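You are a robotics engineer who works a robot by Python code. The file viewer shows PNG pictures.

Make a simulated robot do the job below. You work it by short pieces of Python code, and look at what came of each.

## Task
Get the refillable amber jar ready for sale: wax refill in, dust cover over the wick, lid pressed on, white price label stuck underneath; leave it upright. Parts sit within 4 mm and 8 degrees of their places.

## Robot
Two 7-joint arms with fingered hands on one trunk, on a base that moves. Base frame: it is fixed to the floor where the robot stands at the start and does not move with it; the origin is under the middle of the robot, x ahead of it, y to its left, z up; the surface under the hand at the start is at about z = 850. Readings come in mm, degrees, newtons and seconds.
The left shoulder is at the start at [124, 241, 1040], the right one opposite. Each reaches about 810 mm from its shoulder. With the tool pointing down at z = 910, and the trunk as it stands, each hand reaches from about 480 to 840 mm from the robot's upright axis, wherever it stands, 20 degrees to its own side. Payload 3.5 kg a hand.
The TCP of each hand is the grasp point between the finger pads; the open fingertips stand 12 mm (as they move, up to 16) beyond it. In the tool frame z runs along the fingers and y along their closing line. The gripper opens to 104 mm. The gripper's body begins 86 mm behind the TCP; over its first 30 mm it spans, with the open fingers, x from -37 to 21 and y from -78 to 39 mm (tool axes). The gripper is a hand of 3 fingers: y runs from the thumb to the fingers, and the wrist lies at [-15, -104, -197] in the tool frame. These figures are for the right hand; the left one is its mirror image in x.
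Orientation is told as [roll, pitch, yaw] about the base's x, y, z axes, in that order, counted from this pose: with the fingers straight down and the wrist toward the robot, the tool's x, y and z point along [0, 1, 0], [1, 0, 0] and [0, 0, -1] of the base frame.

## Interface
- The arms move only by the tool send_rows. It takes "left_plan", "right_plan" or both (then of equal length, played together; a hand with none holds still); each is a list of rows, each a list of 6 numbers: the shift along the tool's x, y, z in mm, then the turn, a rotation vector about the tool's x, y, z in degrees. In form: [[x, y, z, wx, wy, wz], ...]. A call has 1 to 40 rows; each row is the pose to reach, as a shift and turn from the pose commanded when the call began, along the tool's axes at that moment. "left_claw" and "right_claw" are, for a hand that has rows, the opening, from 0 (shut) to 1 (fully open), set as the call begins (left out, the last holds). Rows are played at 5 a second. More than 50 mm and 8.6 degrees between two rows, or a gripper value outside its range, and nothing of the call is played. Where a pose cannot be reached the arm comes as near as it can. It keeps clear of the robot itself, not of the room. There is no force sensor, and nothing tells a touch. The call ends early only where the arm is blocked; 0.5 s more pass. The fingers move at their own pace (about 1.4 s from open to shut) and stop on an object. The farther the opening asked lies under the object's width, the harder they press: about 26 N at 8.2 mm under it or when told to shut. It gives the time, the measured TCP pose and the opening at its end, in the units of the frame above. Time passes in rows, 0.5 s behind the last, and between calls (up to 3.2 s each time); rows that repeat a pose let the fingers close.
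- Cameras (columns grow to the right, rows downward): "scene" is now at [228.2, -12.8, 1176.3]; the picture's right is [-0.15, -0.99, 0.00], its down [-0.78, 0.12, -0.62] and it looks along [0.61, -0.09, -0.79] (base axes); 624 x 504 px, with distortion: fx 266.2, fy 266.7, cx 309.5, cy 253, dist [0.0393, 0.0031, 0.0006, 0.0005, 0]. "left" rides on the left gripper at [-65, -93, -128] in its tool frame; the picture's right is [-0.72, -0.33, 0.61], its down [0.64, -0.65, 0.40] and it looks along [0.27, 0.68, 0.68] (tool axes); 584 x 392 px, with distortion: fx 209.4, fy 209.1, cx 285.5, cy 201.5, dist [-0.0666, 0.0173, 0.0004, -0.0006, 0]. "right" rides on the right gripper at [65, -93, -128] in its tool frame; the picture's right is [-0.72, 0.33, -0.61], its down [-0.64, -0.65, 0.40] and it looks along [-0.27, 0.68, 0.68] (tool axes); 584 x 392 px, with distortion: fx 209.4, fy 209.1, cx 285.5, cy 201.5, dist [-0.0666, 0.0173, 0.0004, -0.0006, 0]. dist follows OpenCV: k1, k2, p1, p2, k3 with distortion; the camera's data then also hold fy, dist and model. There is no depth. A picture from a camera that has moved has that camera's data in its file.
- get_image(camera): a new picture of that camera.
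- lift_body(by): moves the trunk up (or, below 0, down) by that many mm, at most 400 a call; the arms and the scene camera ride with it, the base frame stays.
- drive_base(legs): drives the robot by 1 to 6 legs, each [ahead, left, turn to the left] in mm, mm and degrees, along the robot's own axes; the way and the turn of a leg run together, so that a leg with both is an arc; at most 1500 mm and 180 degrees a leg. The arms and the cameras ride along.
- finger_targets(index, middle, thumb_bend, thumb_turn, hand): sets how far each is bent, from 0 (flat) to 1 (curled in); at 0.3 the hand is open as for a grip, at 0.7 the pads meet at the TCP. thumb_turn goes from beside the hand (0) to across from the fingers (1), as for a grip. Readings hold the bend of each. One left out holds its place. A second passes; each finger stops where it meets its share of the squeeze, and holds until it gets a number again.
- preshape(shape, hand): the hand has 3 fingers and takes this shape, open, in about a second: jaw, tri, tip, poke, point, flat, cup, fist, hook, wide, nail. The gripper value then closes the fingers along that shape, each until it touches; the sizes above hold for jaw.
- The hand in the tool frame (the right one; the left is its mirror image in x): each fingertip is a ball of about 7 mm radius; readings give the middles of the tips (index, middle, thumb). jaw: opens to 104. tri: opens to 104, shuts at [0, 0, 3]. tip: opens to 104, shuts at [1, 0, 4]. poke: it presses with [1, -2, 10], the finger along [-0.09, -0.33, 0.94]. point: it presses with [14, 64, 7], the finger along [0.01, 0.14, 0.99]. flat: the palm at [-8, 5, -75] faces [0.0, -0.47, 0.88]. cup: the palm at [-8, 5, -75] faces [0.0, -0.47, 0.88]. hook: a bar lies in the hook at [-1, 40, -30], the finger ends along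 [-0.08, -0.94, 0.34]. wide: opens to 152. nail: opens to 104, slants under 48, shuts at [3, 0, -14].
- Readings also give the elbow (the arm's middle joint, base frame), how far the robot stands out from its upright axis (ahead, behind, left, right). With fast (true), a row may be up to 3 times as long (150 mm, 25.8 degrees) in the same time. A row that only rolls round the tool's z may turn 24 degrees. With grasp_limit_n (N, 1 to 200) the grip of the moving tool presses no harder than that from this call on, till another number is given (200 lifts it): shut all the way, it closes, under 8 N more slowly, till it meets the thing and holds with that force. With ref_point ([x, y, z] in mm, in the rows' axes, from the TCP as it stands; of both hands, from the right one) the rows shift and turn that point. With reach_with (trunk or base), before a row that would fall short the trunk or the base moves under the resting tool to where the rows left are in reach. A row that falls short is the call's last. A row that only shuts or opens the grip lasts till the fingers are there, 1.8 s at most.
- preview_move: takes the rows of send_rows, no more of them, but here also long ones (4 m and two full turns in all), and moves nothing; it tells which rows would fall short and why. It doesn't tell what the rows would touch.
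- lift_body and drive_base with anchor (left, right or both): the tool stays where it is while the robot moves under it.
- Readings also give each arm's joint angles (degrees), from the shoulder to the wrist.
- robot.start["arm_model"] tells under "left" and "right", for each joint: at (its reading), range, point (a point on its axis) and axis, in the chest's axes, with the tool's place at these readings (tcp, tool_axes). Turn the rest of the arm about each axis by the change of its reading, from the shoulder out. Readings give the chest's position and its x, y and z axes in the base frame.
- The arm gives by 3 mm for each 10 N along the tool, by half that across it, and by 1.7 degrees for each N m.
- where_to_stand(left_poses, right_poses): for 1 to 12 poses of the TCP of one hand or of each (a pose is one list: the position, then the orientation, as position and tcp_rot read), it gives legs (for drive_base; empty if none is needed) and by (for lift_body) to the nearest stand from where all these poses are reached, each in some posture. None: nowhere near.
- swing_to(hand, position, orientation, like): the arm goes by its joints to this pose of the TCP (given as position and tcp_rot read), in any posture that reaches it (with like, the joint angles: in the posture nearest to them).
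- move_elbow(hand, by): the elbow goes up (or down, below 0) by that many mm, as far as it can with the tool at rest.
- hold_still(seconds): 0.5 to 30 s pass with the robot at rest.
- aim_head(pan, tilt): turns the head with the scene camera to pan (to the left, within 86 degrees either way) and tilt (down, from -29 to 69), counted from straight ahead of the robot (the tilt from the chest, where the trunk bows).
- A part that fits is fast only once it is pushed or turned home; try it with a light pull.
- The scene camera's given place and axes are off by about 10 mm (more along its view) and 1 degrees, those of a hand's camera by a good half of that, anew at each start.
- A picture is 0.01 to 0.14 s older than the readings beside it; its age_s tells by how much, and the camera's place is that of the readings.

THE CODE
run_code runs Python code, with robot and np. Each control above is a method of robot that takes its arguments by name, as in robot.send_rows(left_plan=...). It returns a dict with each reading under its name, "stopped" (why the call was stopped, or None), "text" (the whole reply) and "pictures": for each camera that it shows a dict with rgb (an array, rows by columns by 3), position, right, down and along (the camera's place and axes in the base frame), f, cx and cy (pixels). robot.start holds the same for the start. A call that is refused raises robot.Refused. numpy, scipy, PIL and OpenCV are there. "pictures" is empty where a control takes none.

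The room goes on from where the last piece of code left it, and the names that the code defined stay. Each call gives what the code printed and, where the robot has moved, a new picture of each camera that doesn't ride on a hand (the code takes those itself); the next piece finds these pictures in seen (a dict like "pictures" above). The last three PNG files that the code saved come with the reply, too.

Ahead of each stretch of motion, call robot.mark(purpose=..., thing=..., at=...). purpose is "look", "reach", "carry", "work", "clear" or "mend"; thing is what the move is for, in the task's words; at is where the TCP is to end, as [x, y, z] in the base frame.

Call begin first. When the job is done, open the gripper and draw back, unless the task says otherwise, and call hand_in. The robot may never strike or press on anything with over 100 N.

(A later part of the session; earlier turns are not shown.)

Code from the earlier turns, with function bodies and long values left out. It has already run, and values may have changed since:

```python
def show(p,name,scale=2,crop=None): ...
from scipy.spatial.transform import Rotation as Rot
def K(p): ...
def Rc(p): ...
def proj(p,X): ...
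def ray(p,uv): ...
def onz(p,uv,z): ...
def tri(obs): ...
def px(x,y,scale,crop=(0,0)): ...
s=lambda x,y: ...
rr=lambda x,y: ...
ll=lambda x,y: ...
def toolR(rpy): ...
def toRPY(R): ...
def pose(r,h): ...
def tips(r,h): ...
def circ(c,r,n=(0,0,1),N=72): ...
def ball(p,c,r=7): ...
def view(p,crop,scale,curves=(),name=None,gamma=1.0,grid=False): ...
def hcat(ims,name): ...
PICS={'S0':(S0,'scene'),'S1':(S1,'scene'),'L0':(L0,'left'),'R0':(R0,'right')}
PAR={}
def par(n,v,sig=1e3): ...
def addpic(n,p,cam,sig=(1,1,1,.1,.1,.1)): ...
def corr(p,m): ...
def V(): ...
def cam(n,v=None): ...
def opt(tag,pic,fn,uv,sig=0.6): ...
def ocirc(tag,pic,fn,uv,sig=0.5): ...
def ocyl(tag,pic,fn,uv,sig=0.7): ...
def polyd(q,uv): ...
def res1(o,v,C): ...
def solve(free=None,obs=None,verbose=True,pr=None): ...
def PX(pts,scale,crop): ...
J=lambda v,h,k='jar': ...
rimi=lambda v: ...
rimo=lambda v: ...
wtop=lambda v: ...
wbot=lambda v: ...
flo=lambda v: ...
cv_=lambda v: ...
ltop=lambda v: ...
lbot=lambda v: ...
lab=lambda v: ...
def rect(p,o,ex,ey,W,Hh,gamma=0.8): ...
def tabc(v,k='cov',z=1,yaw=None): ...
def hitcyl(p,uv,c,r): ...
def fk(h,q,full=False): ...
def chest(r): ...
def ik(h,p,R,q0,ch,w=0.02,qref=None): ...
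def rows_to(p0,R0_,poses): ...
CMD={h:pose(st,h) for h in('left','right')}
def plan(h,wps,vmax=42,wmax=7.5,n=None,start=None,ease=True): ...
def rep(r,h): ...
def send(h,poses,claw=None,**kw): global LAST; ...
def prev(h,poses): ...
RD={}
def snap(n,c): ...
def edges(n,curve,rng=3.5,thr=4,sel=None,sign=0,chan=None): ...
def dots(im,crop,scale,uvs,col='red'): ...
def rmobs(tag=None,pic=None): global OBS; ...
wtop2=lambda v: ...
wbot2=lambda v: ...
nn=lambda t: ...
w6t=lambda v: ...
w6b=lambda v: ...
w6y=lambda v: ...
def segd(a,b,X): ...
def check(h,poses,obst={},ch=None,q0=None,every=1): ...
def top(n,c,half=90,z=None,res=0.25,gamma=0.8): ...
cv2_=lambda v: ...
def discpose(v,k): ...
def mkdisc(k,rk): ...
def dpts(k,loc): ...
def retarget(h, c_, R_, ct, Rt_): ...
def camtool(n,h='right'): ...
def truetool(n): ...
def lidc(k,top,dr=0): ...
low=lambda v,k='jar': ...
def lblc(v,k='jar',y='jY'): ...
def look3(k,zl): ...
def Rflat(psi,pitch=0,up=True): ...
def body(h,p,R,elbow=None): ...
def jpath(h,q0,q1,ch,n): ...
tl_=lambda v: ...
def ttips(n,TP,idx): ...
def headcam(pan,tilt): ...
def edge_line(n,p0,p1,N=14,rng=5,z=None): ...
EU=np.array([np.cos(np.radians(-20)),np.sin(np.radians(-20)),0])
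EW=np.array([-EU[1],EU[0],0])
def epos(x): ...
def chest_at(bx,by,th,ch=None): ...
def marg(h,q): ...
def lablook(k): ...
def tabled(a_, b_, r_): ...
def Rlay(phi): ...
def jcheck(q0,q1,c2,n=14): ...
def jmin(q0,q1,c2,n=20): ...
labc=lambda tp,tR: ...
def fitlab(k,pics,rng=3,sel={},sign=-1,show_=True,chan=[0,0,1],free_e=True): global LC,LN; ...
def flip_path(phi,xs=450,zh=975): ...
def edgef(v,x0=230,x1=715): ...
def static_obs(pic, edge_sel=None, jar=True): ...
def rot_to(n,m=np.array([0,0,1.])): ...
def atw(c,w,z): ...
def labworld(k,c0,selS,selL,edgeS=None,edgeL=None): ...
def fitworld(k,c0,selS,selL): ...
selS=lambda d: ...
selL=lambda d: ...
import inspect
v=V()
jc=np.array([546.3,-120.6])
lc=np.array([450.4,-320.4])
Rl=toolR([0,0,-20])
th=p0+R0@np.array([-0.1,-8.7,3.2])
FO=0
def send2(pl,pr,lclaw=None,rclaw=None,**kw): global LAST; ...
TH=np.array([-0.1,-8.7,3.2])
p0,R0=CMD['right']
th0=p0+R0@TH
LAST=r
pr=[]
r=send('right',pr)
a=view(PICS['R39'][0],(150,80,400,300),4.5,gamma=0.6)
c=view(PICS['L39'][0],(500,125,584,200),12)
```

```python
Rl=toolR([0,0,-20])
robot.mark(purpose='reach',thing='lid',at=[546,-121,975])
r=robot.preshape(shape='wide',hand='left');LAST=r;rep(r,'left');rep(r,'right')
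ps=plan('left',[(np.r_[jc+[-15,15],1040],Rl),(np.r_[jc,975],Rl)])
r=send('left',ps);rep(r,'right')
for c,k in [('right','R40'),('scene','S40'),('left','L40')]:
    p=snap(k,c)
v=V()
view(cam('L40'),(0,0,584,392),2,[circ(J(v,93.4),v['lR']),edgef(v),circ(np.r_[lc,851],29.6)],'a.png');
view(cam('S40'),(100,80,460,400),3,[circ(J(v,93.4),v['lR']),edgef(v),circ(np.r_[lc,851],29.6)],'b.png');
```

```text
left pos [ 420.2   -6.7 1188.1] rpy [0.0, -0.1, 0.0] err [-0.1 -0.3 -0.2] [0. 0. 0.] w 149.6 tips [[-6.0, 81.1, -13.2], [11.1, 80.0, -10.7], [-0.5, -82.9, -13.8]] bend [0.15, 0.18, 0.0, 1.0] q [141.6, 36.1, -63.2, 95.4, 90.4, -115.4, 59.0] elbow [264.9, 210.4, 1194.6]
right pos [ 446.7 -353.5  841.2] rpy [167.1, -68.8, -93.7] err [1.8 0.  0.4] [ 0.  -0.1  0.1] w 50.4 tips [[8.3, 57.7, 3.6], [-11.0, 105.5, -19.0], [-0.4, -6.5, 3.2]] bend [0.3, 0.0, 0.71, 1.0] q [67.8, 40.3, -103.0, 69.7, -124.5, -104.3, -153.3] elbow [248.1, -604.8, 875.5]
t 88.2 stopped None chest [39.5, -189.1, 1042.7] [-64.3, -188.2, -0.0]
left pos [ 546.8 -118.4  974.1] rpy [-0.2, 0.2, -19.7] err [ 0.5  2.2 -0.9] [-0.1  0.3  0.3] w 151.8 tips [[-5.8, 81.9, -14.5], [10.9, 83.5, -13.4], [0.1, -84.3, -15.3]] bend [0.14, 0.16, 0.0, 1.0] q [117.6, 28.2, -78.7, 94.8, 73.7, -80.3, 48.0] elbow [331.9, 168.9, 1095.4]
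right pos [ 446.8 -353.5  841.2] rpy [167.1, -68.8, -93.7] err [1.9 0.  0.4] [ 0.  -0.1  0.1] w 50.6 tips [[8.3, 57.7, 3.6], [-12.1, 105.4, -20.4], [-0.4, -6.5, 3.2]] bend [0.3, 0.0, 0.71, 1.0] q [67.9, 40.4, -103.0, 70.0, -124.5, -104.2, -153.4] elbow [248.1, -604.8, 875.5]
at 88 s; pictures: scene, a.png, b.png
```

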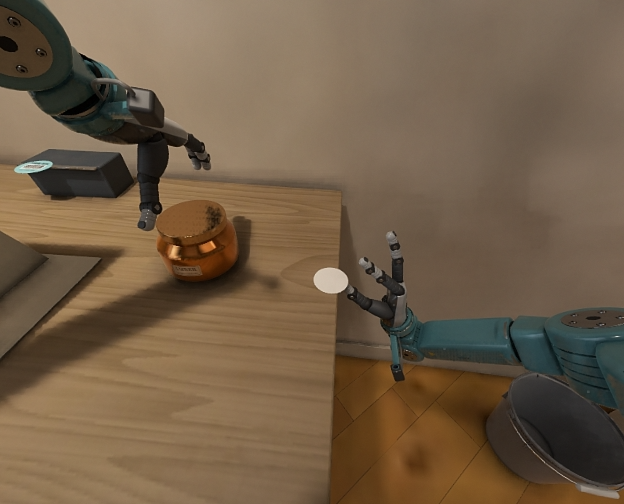

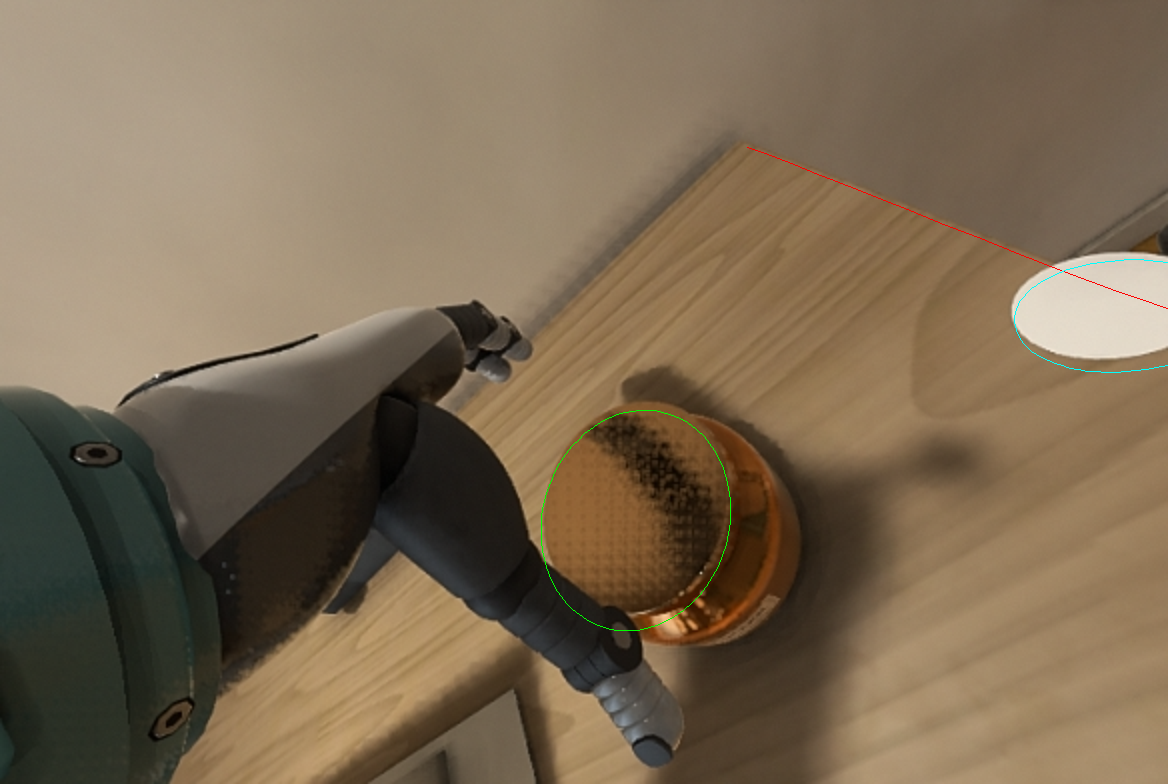

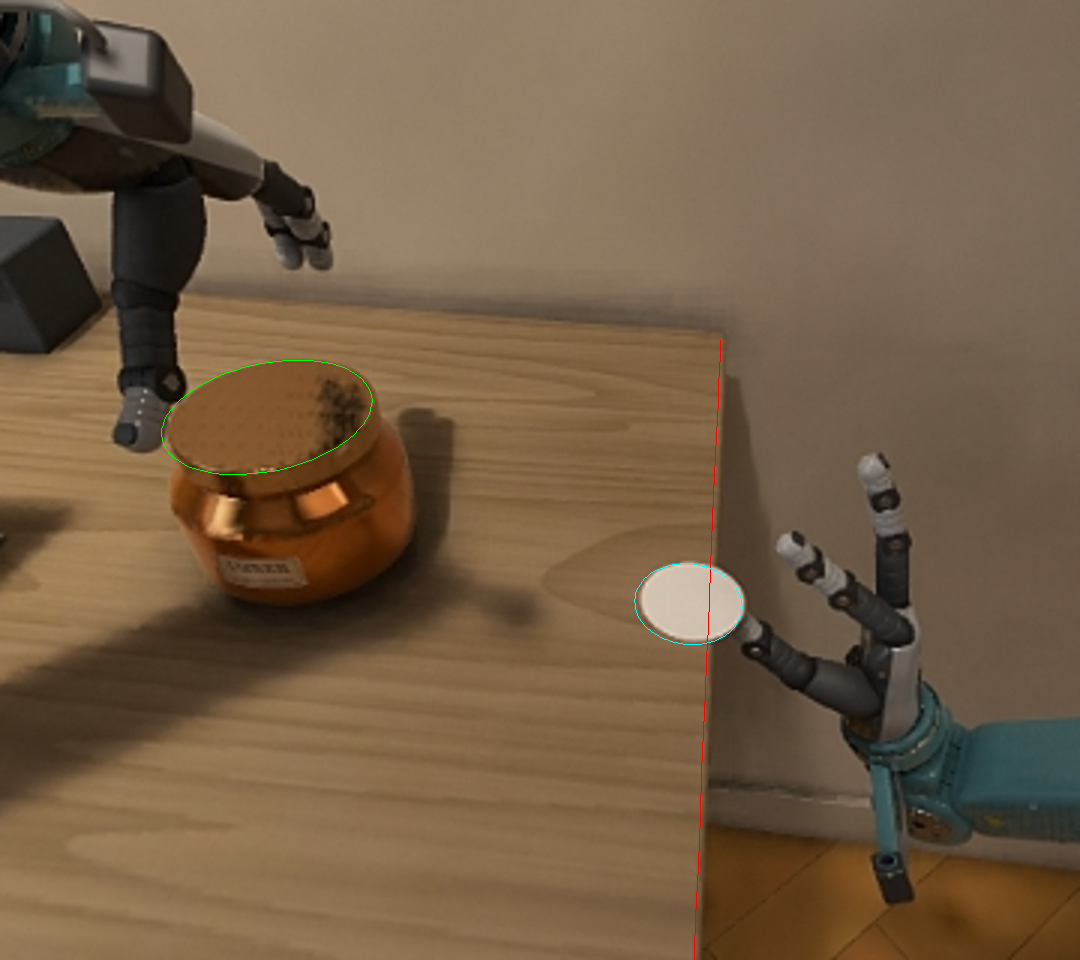

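```python
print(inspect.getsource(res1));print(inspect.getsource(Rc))
PAR['e_L40'][2]=np.array([4,4,4,.4,.4,.4]);PAR['e_S40'][2]=np.array([1.5,1.5,1.5,.15,.15,.15])
v=V();ftop=lambda v:(J(v,v['ltz']),v['lR'])
view(cam('L40'),(250,180,420,340),6,[],'a.png',0.8);
view(cam('L40'),(470,100,584,200),9,[],'b.png',0.8);
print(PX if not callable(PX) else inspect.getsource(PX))
```

```text
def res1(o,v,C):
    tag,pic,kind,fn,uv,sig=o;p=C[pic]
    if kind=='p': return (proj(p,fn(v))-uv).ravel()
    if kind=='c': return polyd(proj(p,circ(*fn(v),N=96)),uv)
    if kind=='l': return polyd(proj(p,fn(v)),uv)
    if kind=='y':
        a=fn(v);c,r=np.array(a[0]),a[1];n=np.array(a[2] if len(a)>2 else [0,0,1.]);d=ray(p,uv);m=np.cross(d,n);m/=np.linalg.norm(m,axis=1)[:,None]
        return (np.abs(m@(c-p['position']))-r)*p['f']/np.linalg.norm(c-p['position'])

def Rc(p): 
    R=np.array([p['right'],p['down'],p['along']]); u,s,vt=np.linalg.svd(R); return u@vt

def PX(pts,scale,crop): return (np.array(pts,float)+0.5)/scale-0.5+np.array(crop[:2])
at 88 s; pictures: a.png, b.png
```

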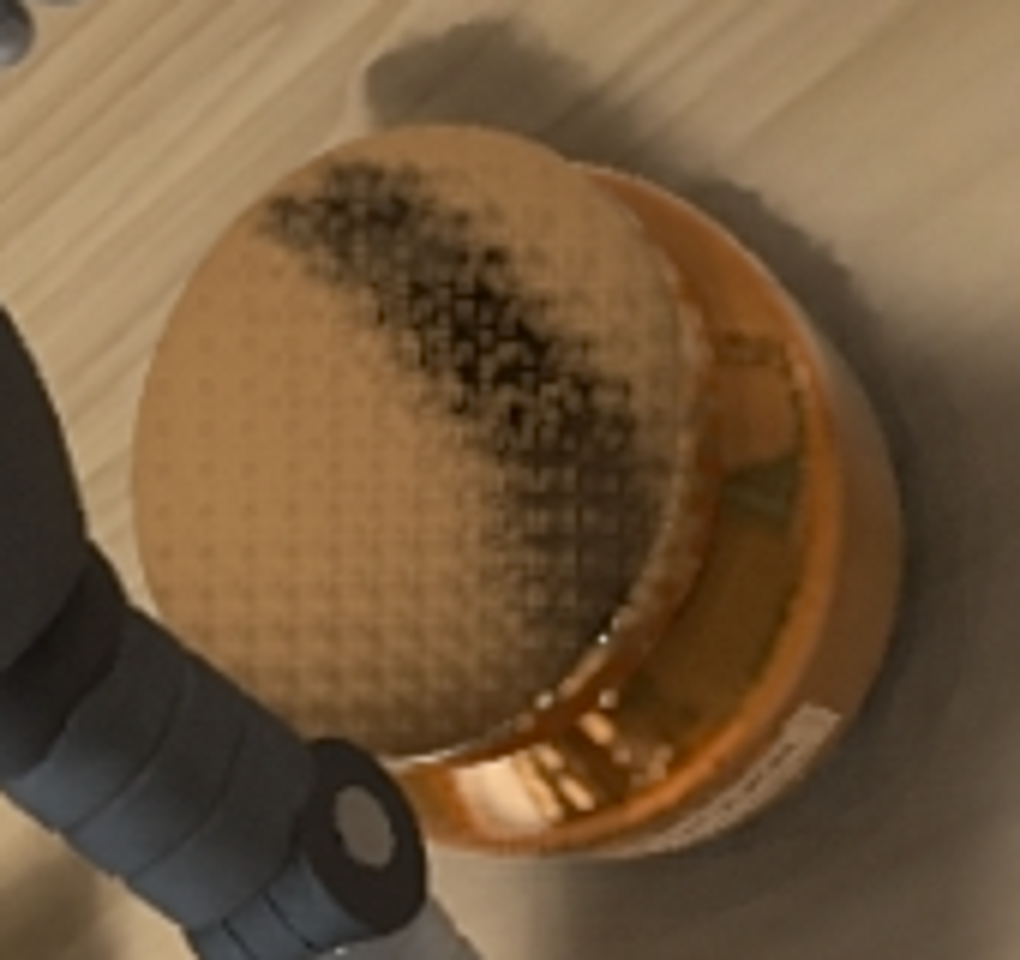

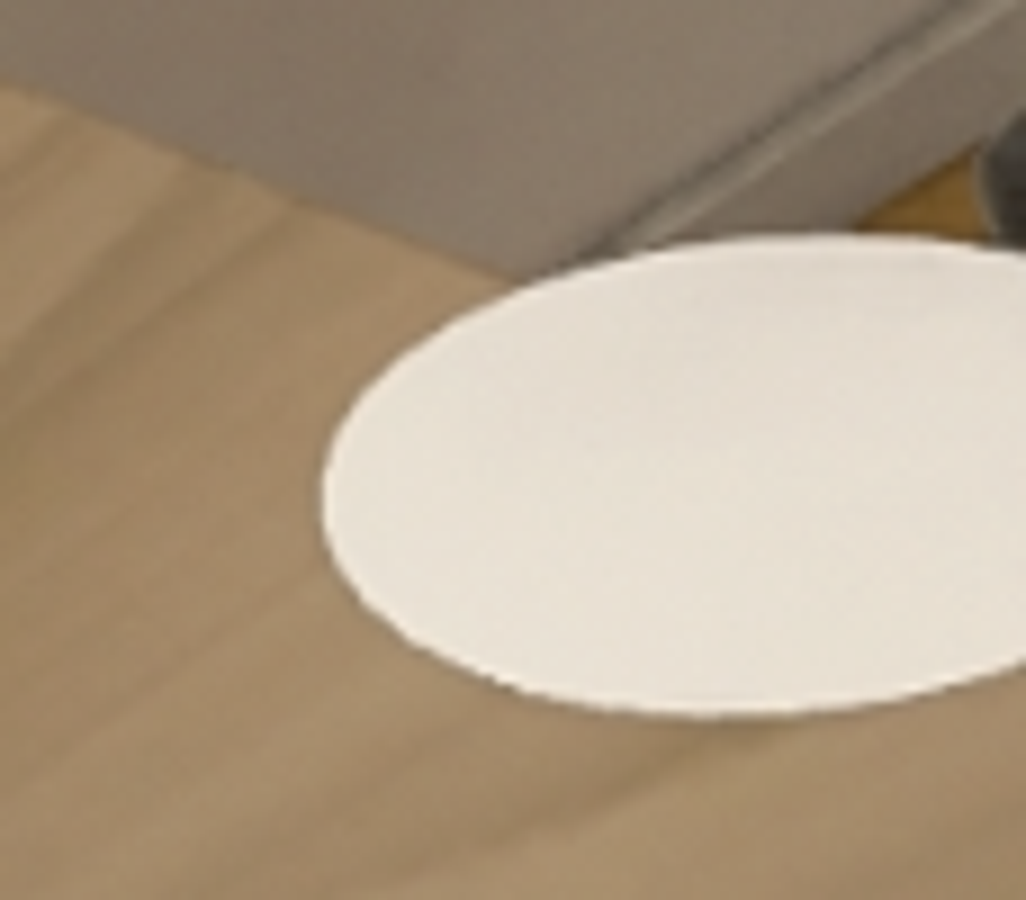

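```python
cr=(250,180)
lidpts=PX([(135,440),(137,550),(165,320),(215,245),(290,175),(370,133),(440,124),(520,138),(590,178),(650,245),(686,330),(692,420),(680,510),(645,590),(590,660),(520,720),(440,755),(160,615)],6,cr)
par('lab',[450.4,-320.4]);par('labRa',29.6,1.5);par('labz',851.,.5)
flab=lambda v:(np.r_[v['lab'],v['labz']],v['labRa'])
ob=[('lid','L40','c',ftop,lidpts,.6)]
for n in('S39','L39'):
    PAR['e_'+n][2]=np.array([1.5,1.5,1.5,.15,.15,.15]);PAR['e_'+n][0]=PAR['e_'+n[0]+'36'][0].copy();PAR['e_'+n][1]=PAR['e_'+n[0]+'36'][0].copy()
PAR['e_S40'][0]=PAR['e_S36'][0].copy();PAR['e_S40'][1]=PAR['e_S36'][0].copy()
solve(free=['e_L40'],obs=ob)
for it in range(2):
    v=V();ob=[('lid','L40','c',ftop,lidpts,.6)];EE={}
    for n in('S39','L39','S40','L40'):
        u=proj(cam(n),np.r_[v['lab'],851])[0]
        EE[n]=edges(n,circ(*flab(v),N=48),4.5 if it==0 else 2,6,(lambda q:not(q[0]>u[0]+12 and abs(q[1]-u[1])<12)) if n[0]=='S' else (lambda q:q[0]<u[0]+22),-1,[0,0,1])
        ob.append(('lab',n,'c',flab,EE[n],.4))
        ob+=static_obs(n,(lambda q:abs(q[1]-u[1])>30) if n[0]=='S' else (lambda q:abs(q[0]-u[0])>45),jar=(n!='L40'))
    solve(free=['lab','labRa','labz','e_S39','e_L39','e_S40','e_L40'],obs=ob,verbose=it==1)
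v=V()
def toolof(n,h):
    # tool pose implied by the corrected camera pose
    p=PICS[n][0];c=PICS[n][1];q0=corr(p,V()['m_'+c]);q1=cam(n);tp,tR=pose(RD[n],h)
    D=Rc(q1).T@Rc(q0);return q1['position']+D@(tp-q0['position']),D@tR
tp,tR=toolof('L40','left');print(tp,toRPY(tR),'reading',RD['L40']['left_position'])
print('lid centre in tool',tR.T@(J(v,93.4)-tp))
ims=[dots(view(cam('L40'),(250,180,420,340),5,[circ(*ftop(v)),circ(J(v,57),60),circ(J(v,12),60)],None,0.8),(250,180),5,lidpts),view(cam('L40'),(470,100,584,200),8,[circ(*flab(v)),edgef(v)],None,.8)]
hcat(ims,'a.png')
hcat([view(cam('L39'),(500,125,584,200),10,[circ(*flab(v)),edgef(v)]),view(cam('S39'),(300,250,380,325),10,[circ(*flab(v)),edgef(v)])],'b.png')
```

```text
e_L40 [-1.81  4.82 -4.38 -0.01  0.1  -0.22] +- [1.3 1.3 0.7 0.4 0.4 0.4]
big res: []
e_S39 [-0.55  0.22  1.15 -0.02 -0.19 -0.05] +- [0.7 0.9 0.7 0.1 0.1 0.1]
e_L39 [-2.24  2.06  0.19  0.19  0.14  0.02] +- [0.9 0.9 1.1 0.1 0.1 0.1]
e_S40 [-0.47  0.17  0.79 -0.03 -0.19 -0.06] +- [0.7 0.9 0.7 0.1 0.1 0.1]
e_L40 [-0.39  5.08 -3.97  0.05 -0.24 -0.07] +- [0.6 0.6 0.5 0.1 0.2 0.1]
lab [ 451.48 -320.87] +- [0.5 0.3]
labRa [28.67] +- [0.1]
labz [851.73] +- [0.5]
big res: []
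[ 542.55500222 -113.83113274  975.43774958] [-1.06821425e-01 -9.98528208e-03 -1.95927152e+01] reading [546.8, -118.4, 974.1]
lid centre in tool [-5.09069683  5.81262336 31.67789185]
at 88 s; pictures: a.png, b.png
```

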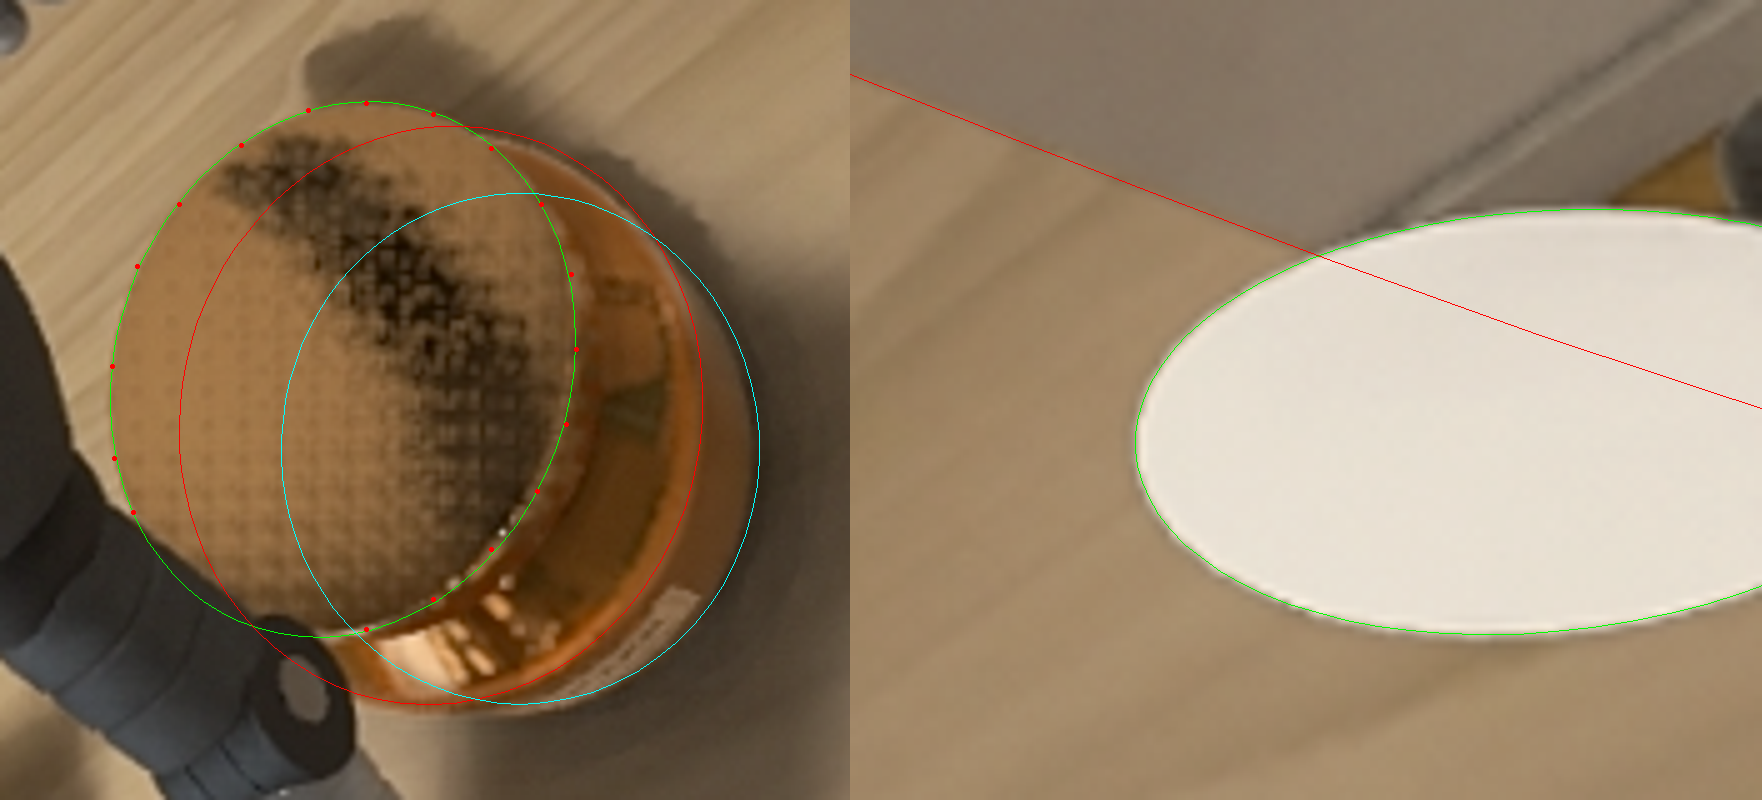

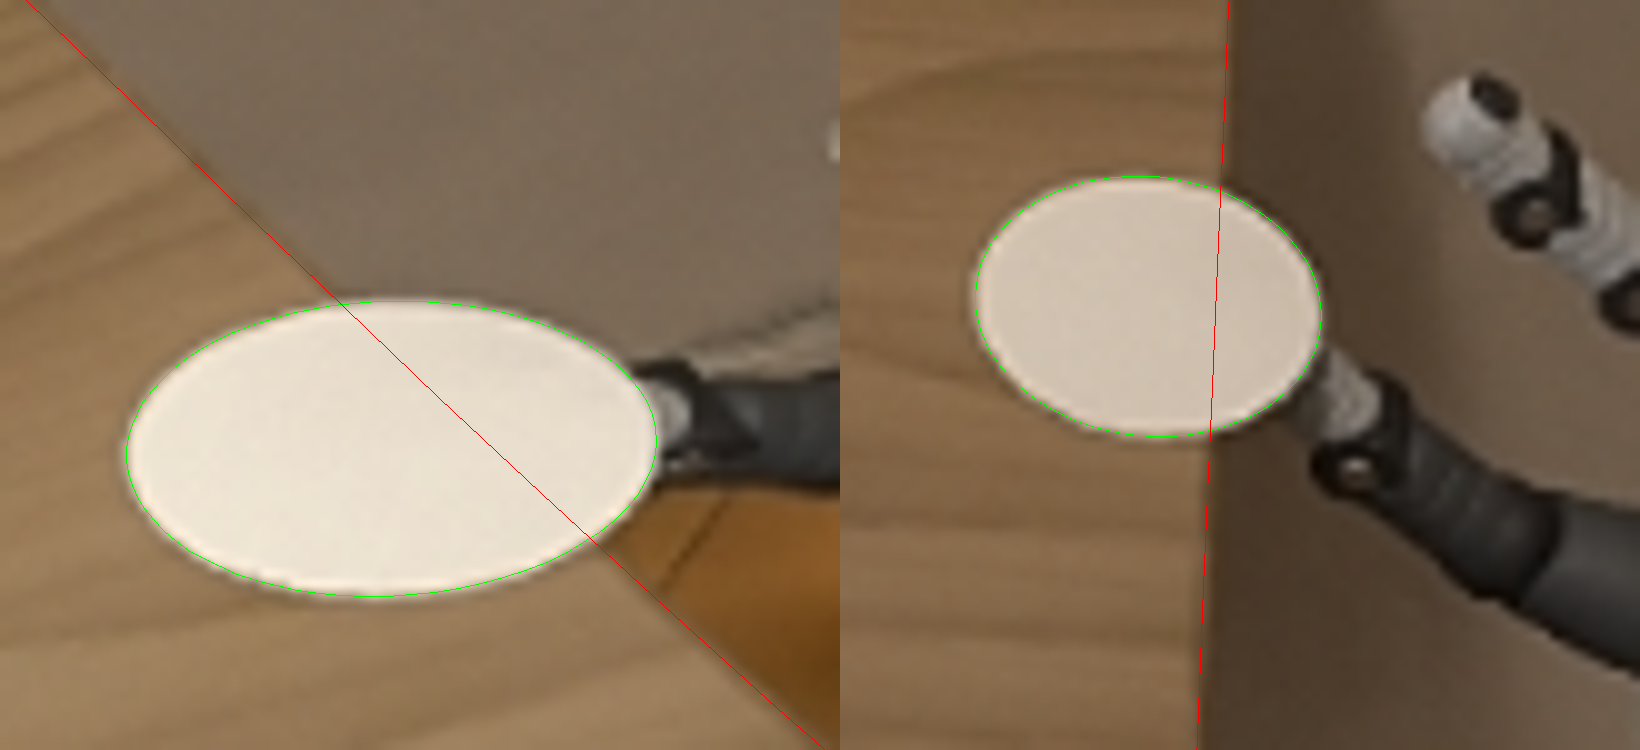

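```python
r=RD['L40'];ft=np.array(r['left_fingertips'])
tA=tips(r,'left');tB=tp+ft@tR.T
cS=cam('S40');cL=cam('L40')
a=view(cS,(125,135,225,240),9,[ball(cS,t) for t in tB]+[ball(cS,t) for t in tA],None,.8)
a.save('a.png')
hcat([view(cL,(215,140,285,205),11,[ball(cL,t) for t in tB],None,.7),view(cL,(285,325,355,390),11,[ball(cL,t) for t in tB],None,.7)],'b.png')
```

```text
at 88 s; pictures: a.png, b.png
```

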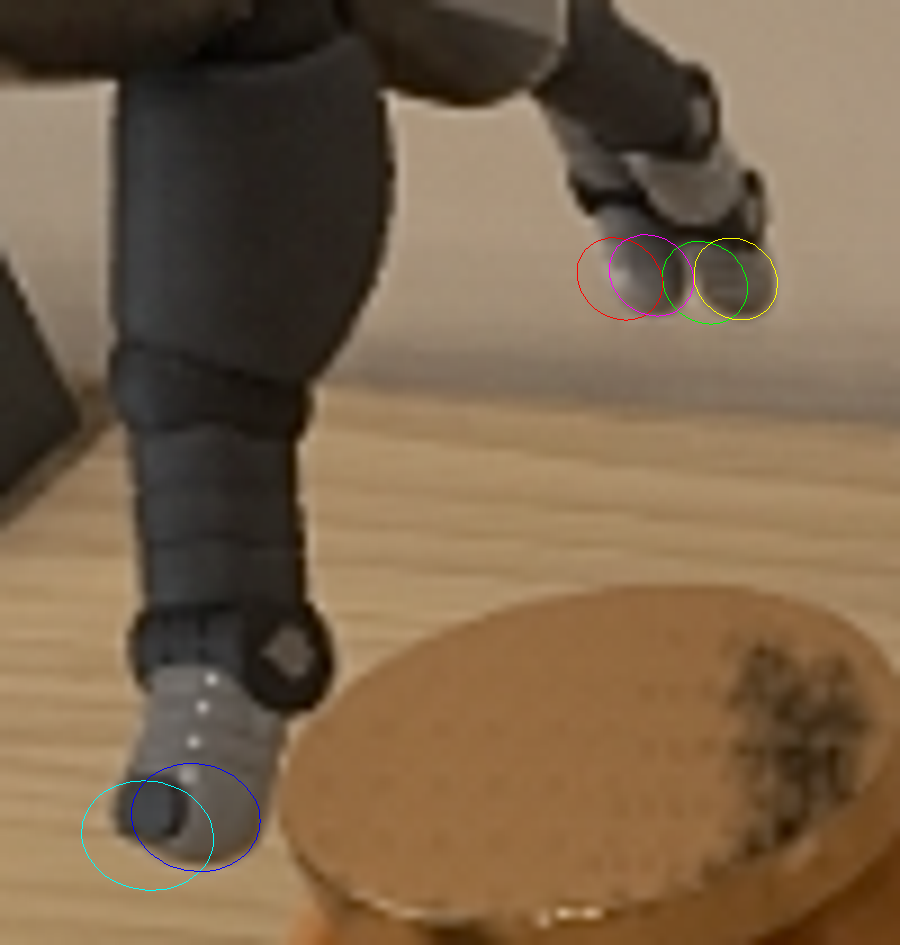

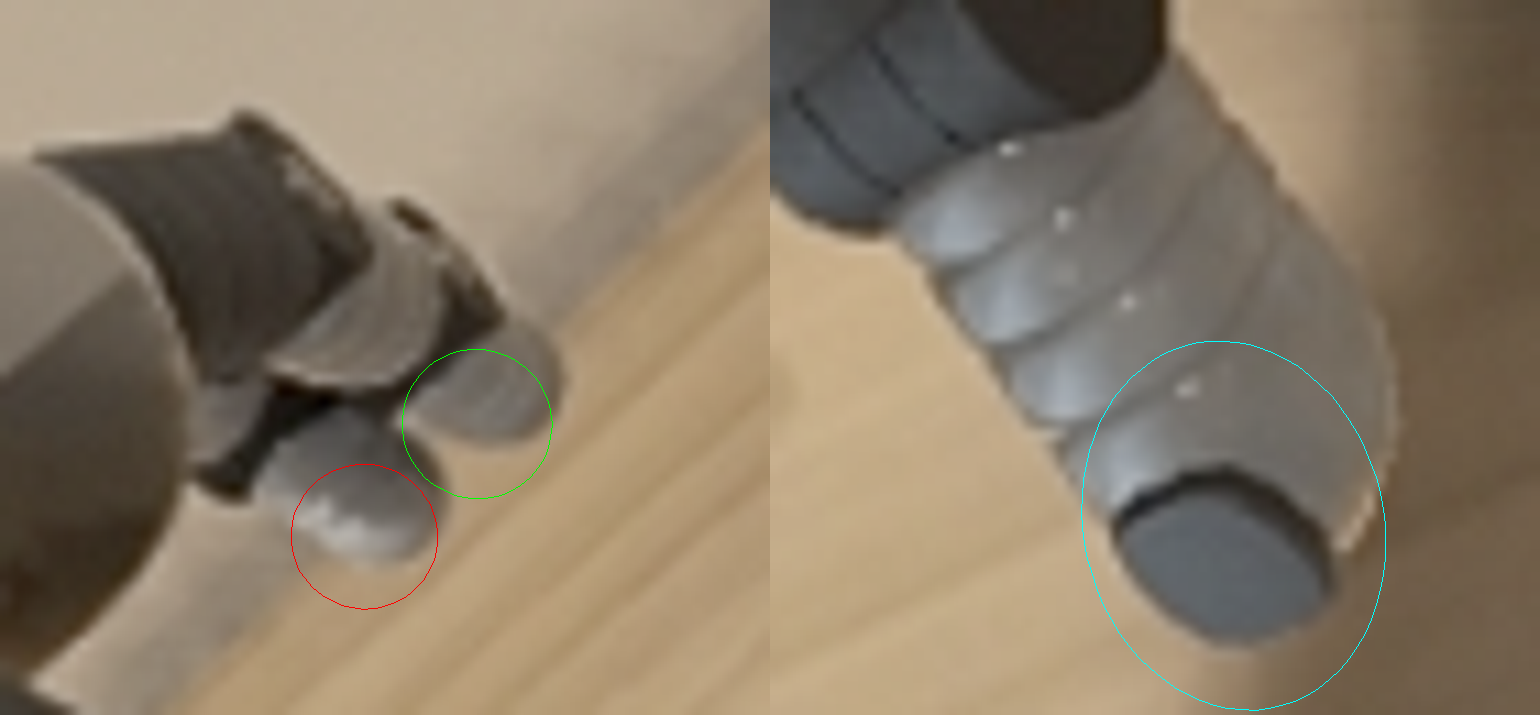

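```python
cr=(215,140)
oi=PX([(563,385),(548,425),(500,447),(450,437),(550,335)],11,cr);om=PX([(447,500),(425,548),(380,565),(330,545),(438,460)],11,cr)
def ballf(t,n): return lambda v:(t,7.,t-PICS[n][0]['position'])
obT=[('ti','L40','c',ballf(tA[0],'L40'),oi,.7),('tm','L40','c',ballf(tA[1],'L40'),om,.7)]
PAR['e_L40'][0][:]=0;PAR['e_L40'][2]=np.array([1,1,1,.15,.15,.15]);PAR['e_L39'][1][:]=0;PAR['e_L39'][2]=np.array([4,4,4,.3,.3,.3])
print(PAR['m_left'])
solve(free=['lab','labRa','labz','e_S39','e_L39','e_S40','e_L40','m_left'],obs=ob+obT)
v=V();tp,tR=toolof('L40','left');print(tp,toRPY(tR),'lid centre in tool',tR.T@(J(v,93.4)-tp))
cL=cam('L40');tB=tp+ft@tR.T
hcat([view(cL,(215,140,285,205),11,[ball(cL,t) for t in tB],None,.7),view(cL,(285,325,355,390),11,[ball(cL,t) for t in tB],None,.7)],'b.png')
```

```text
[array([-0.29902374, -5.99917952, -4.13006826, -0.21134276, -0.45281416,
        0.41458071]), array([0., 0., 0., 0., 0., 0.]), array([4.  , 4.  , 4.  , 0.45, 0.45, 0.45])]
m_left [-0.56 -0.69 -7.02 -0.03 -0.58  0.32] +- [1.1 1.1 1.1 0.2 0.2 0.2]
e_S39 [-0.52  0.23  1.13 -0.03 -0.2  -0.04] +- [0.7 0.9 0.7 0.1 0.1 0.1]
e_L39 [-0.41 -1.37  2.2   0.2   0.06  0.01] +- [1.7 1.9 2.2 0.2 0.2 0.2]
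e_S40 [-0.43  0.17  0.78 -0.03 -0.2  -0.06] +- [0.7 0.9 0.8 0.1 0.1 0.1]
e_L40 [-0.01  0.04 -0.48 -0.05 -0.07  0.03] +- [0.9 0.9 1.  0.1 0.1 0.1]
lab [ 451.58 -320.84] +- [0.5 0.3]
labRa [28.67] +- [0.1]
labz [851.56] +- [0.5]
big res: []
[ 546.4887486  -118.10621752  974.51259064] [ -0.11592227   0.19873821 -19.6593468 ] lid centre in tool [-2.37831124  0.78805537 30.74449959]
at 88 s; pictures: b.png
```

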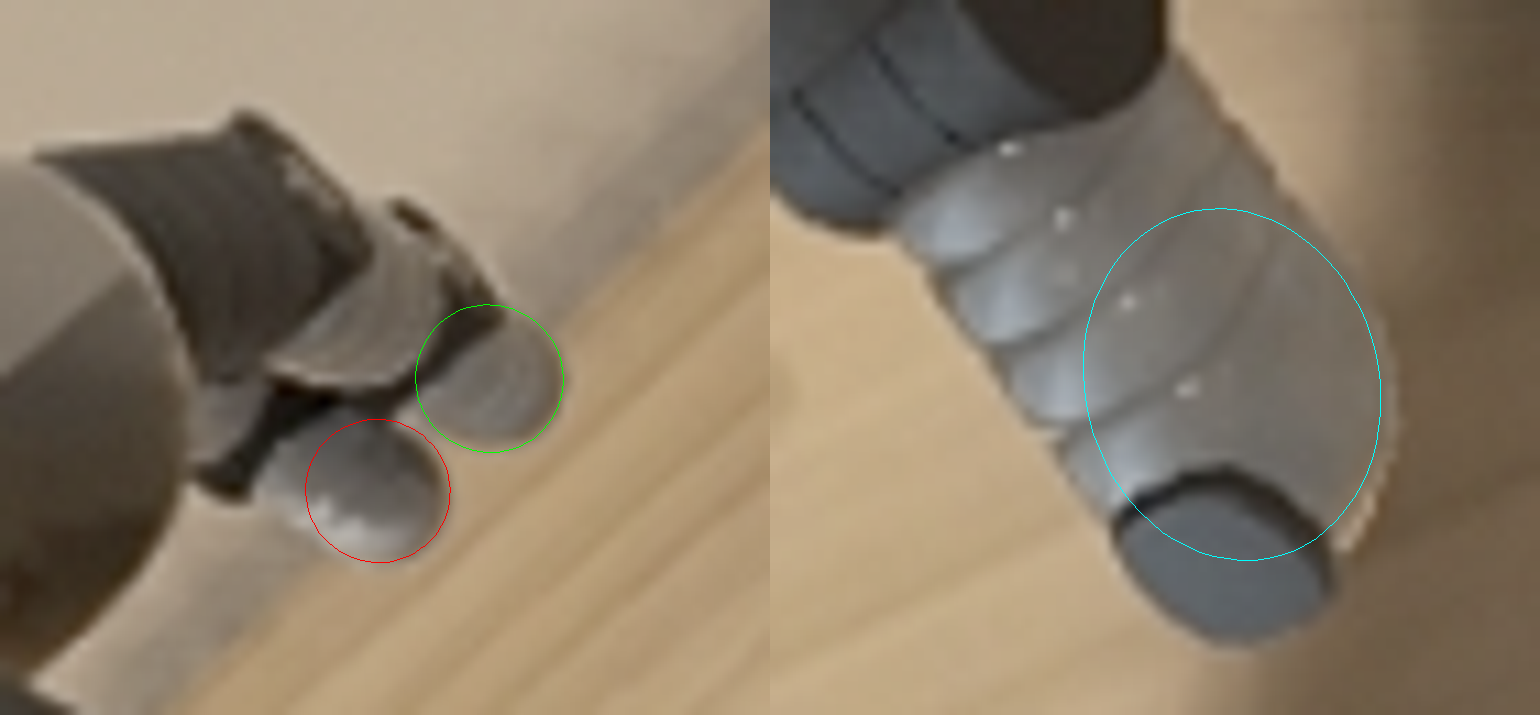

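```python
lc=np.array(V()['lab'])
g=np.r_[jc,938.5]-EW*1.3+[-.3,-1.3,0.5]
robot.mark(purpose='reach',thing='lid',at=list(g.round(0)))
r=send('left',[(g+[0,0,18],Rl),(g+[0,0,5],Rl),(g,Rl)],claw=0.8)
print(tips(r,'left'))
err=pose(r,'left')[0]-g
if abs(err[2])<2.5:
    r=send('left',[(g,Rl)],claw=0.55,grasp_limit_n=14)
    print(tips(r,'left'))
snap('L41','left');snap('S41','scene');v=V()
view(cam('L41'),(200,100,450,392),3.5,[circ(*ftop(v))],'a.png',.8);view(cam('S41'),(120,140,260,300),6,[circ(*ftop(v))],'b.png',.8);
```

```text
t 89.5 stopped None chest [39.6, -188.7, 1045.7] [-64.3, -188.2, -0.0]
left pos [ 545.8 -121.9  936.7] rpy [-0.2, 0.2, -19.7] err [ 0.2  1.2 -2.3] [-0.1  0.3  0.3] w 123.2 tips [[-5.8, 62.2, -0.3], [10.4, 66.2, -0.9], [0.2, -63.1, -1.6]] bend [0.3, 0.27, 0.07, 1.0] q [114.1, 29.1, -81.5, 97.8, 70.0, -76.9, 50.8] elbow [332.4, 173.8, 1080.1]
[[ 602.40537597 -148.32708415  936.80312348]
 [ 611.63463709 -134.42239472  937.33260536]
 [ 486.46812771 -100.43774953  938.51954248]]
t 91.0 stopped None chest [39.6, -189.0, 1045.7] [-64.3, -188.3, -0.0]
left pos [ 546.6 -122.   940.2] rpy [-0.3, 0.2, -19.8] err [1.  1.1 1.2] [-0.2  0.3  0.2] w 96.4 tips [[-6.3, 56.9, 3.4], [11.3, 55.5, 4.1], [0.0, -56.2, 2.6]] bend [0.31, 0.33, 0.21, 0.98] q [114.3, 29.0, -81.3, 97.4, 70.3, -77.0, 50.5] elbow [333.3, 174.6, 1079.0]
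[[ 597.98468156 -147.21430649  936.63443563]
 [ 602.62531902 -130.1833136   935.847184  ]
 [ 493.70967249 -102.97277931  937.79622609]]
at 91 s; pictures: scene, a.png, b.png
```

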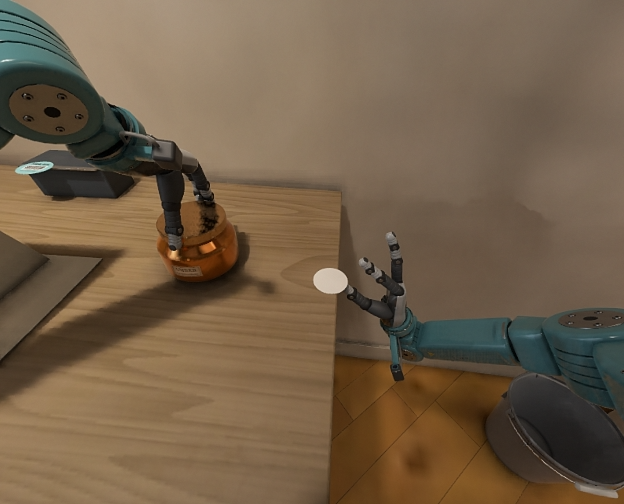

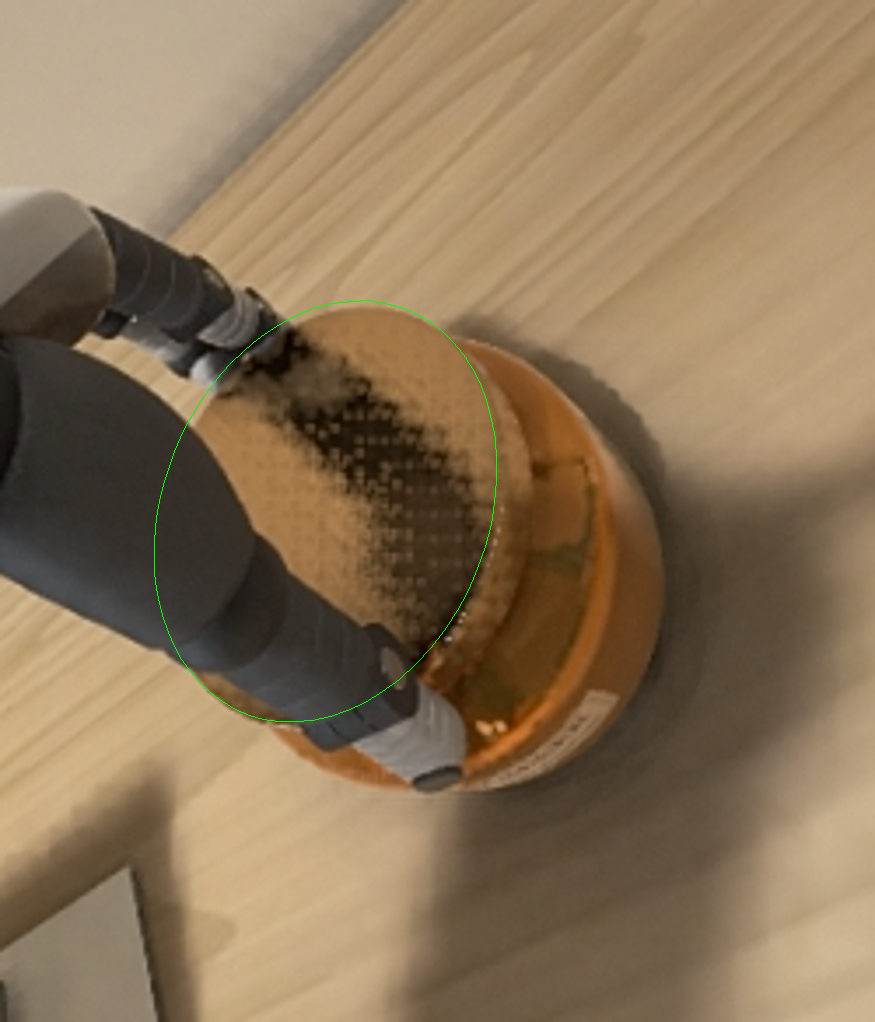

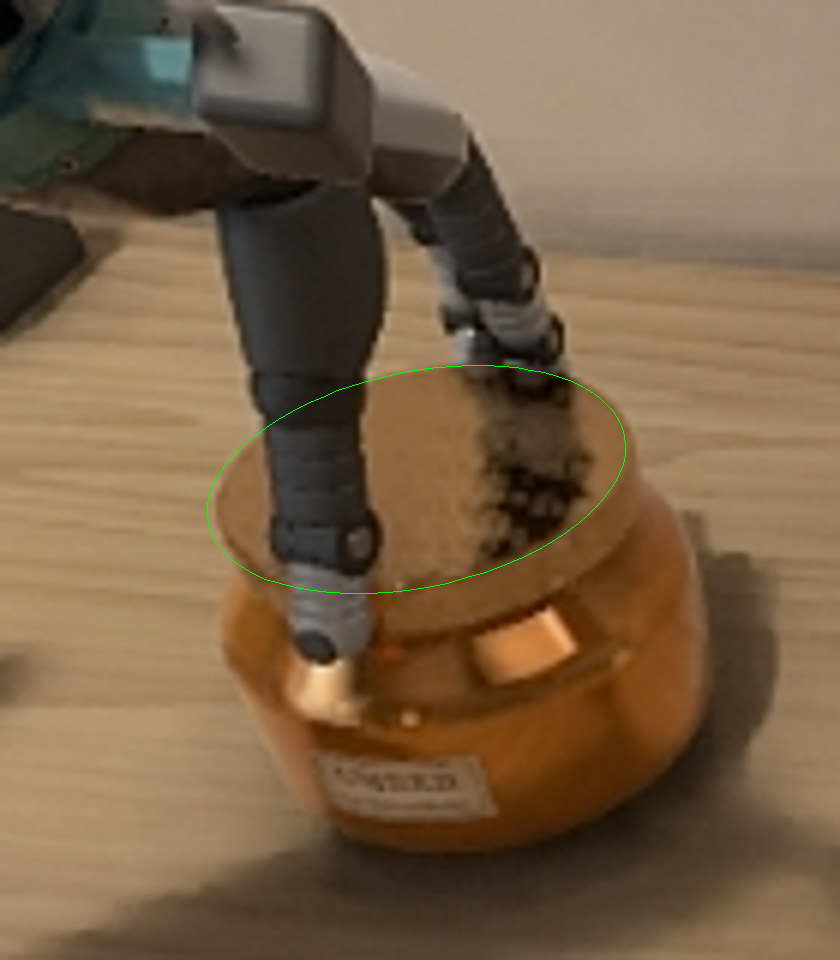

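```python
robot.mark(purpose='work',thing='lid',at=list((g+[0,0,7]).round(0)))
r=send('left',[(g+[0,0,z],Rl) for z in(2,4.5,7)])
snap('L42','left');snap('S42','scene');v=V()
cv=[circ(*ftop(v)),circ(J(v,12),60),lblc(v)[[0,1,2,3,0]]]
hcat([view(PICS['L41'][0],(260,170,410,340),5,[],None,.8),view(PICS['L42'][0],(260,170,410,340),5,[],None,.8)],'a.png')
hcat([view(cam('S41'),(140,185,250,295),7,cv,None,.8),view(cam('S42'),(140,185,250,295),7,cv,None,.8)],'b.png')
```

```text
t 92.1 stopped None chest [39.8, -188.7, 1045.6] [-64.4, -188.2, -0.0]
left pos [ 544.6 -121.3  944. ] rpy [-0.3, 0.5, -19.7] err [-1.   1.8 -2. ] [-0.1  0.6  0.3] w 94.8 tips [[-6.2, 55.2, 3.9], [11.1, 53.6, 4.3], [-0.1, -57.0, 1.5]] bend [0.33, 0.34, 0.2, 0.98] q [114.6, 28.9, -81.0, 97.2, 70.9, -77.7, 50.2] elbow [333.3, 172.1, 1080.4]
at 92 s; pictures: scene, a.png, b.png
```

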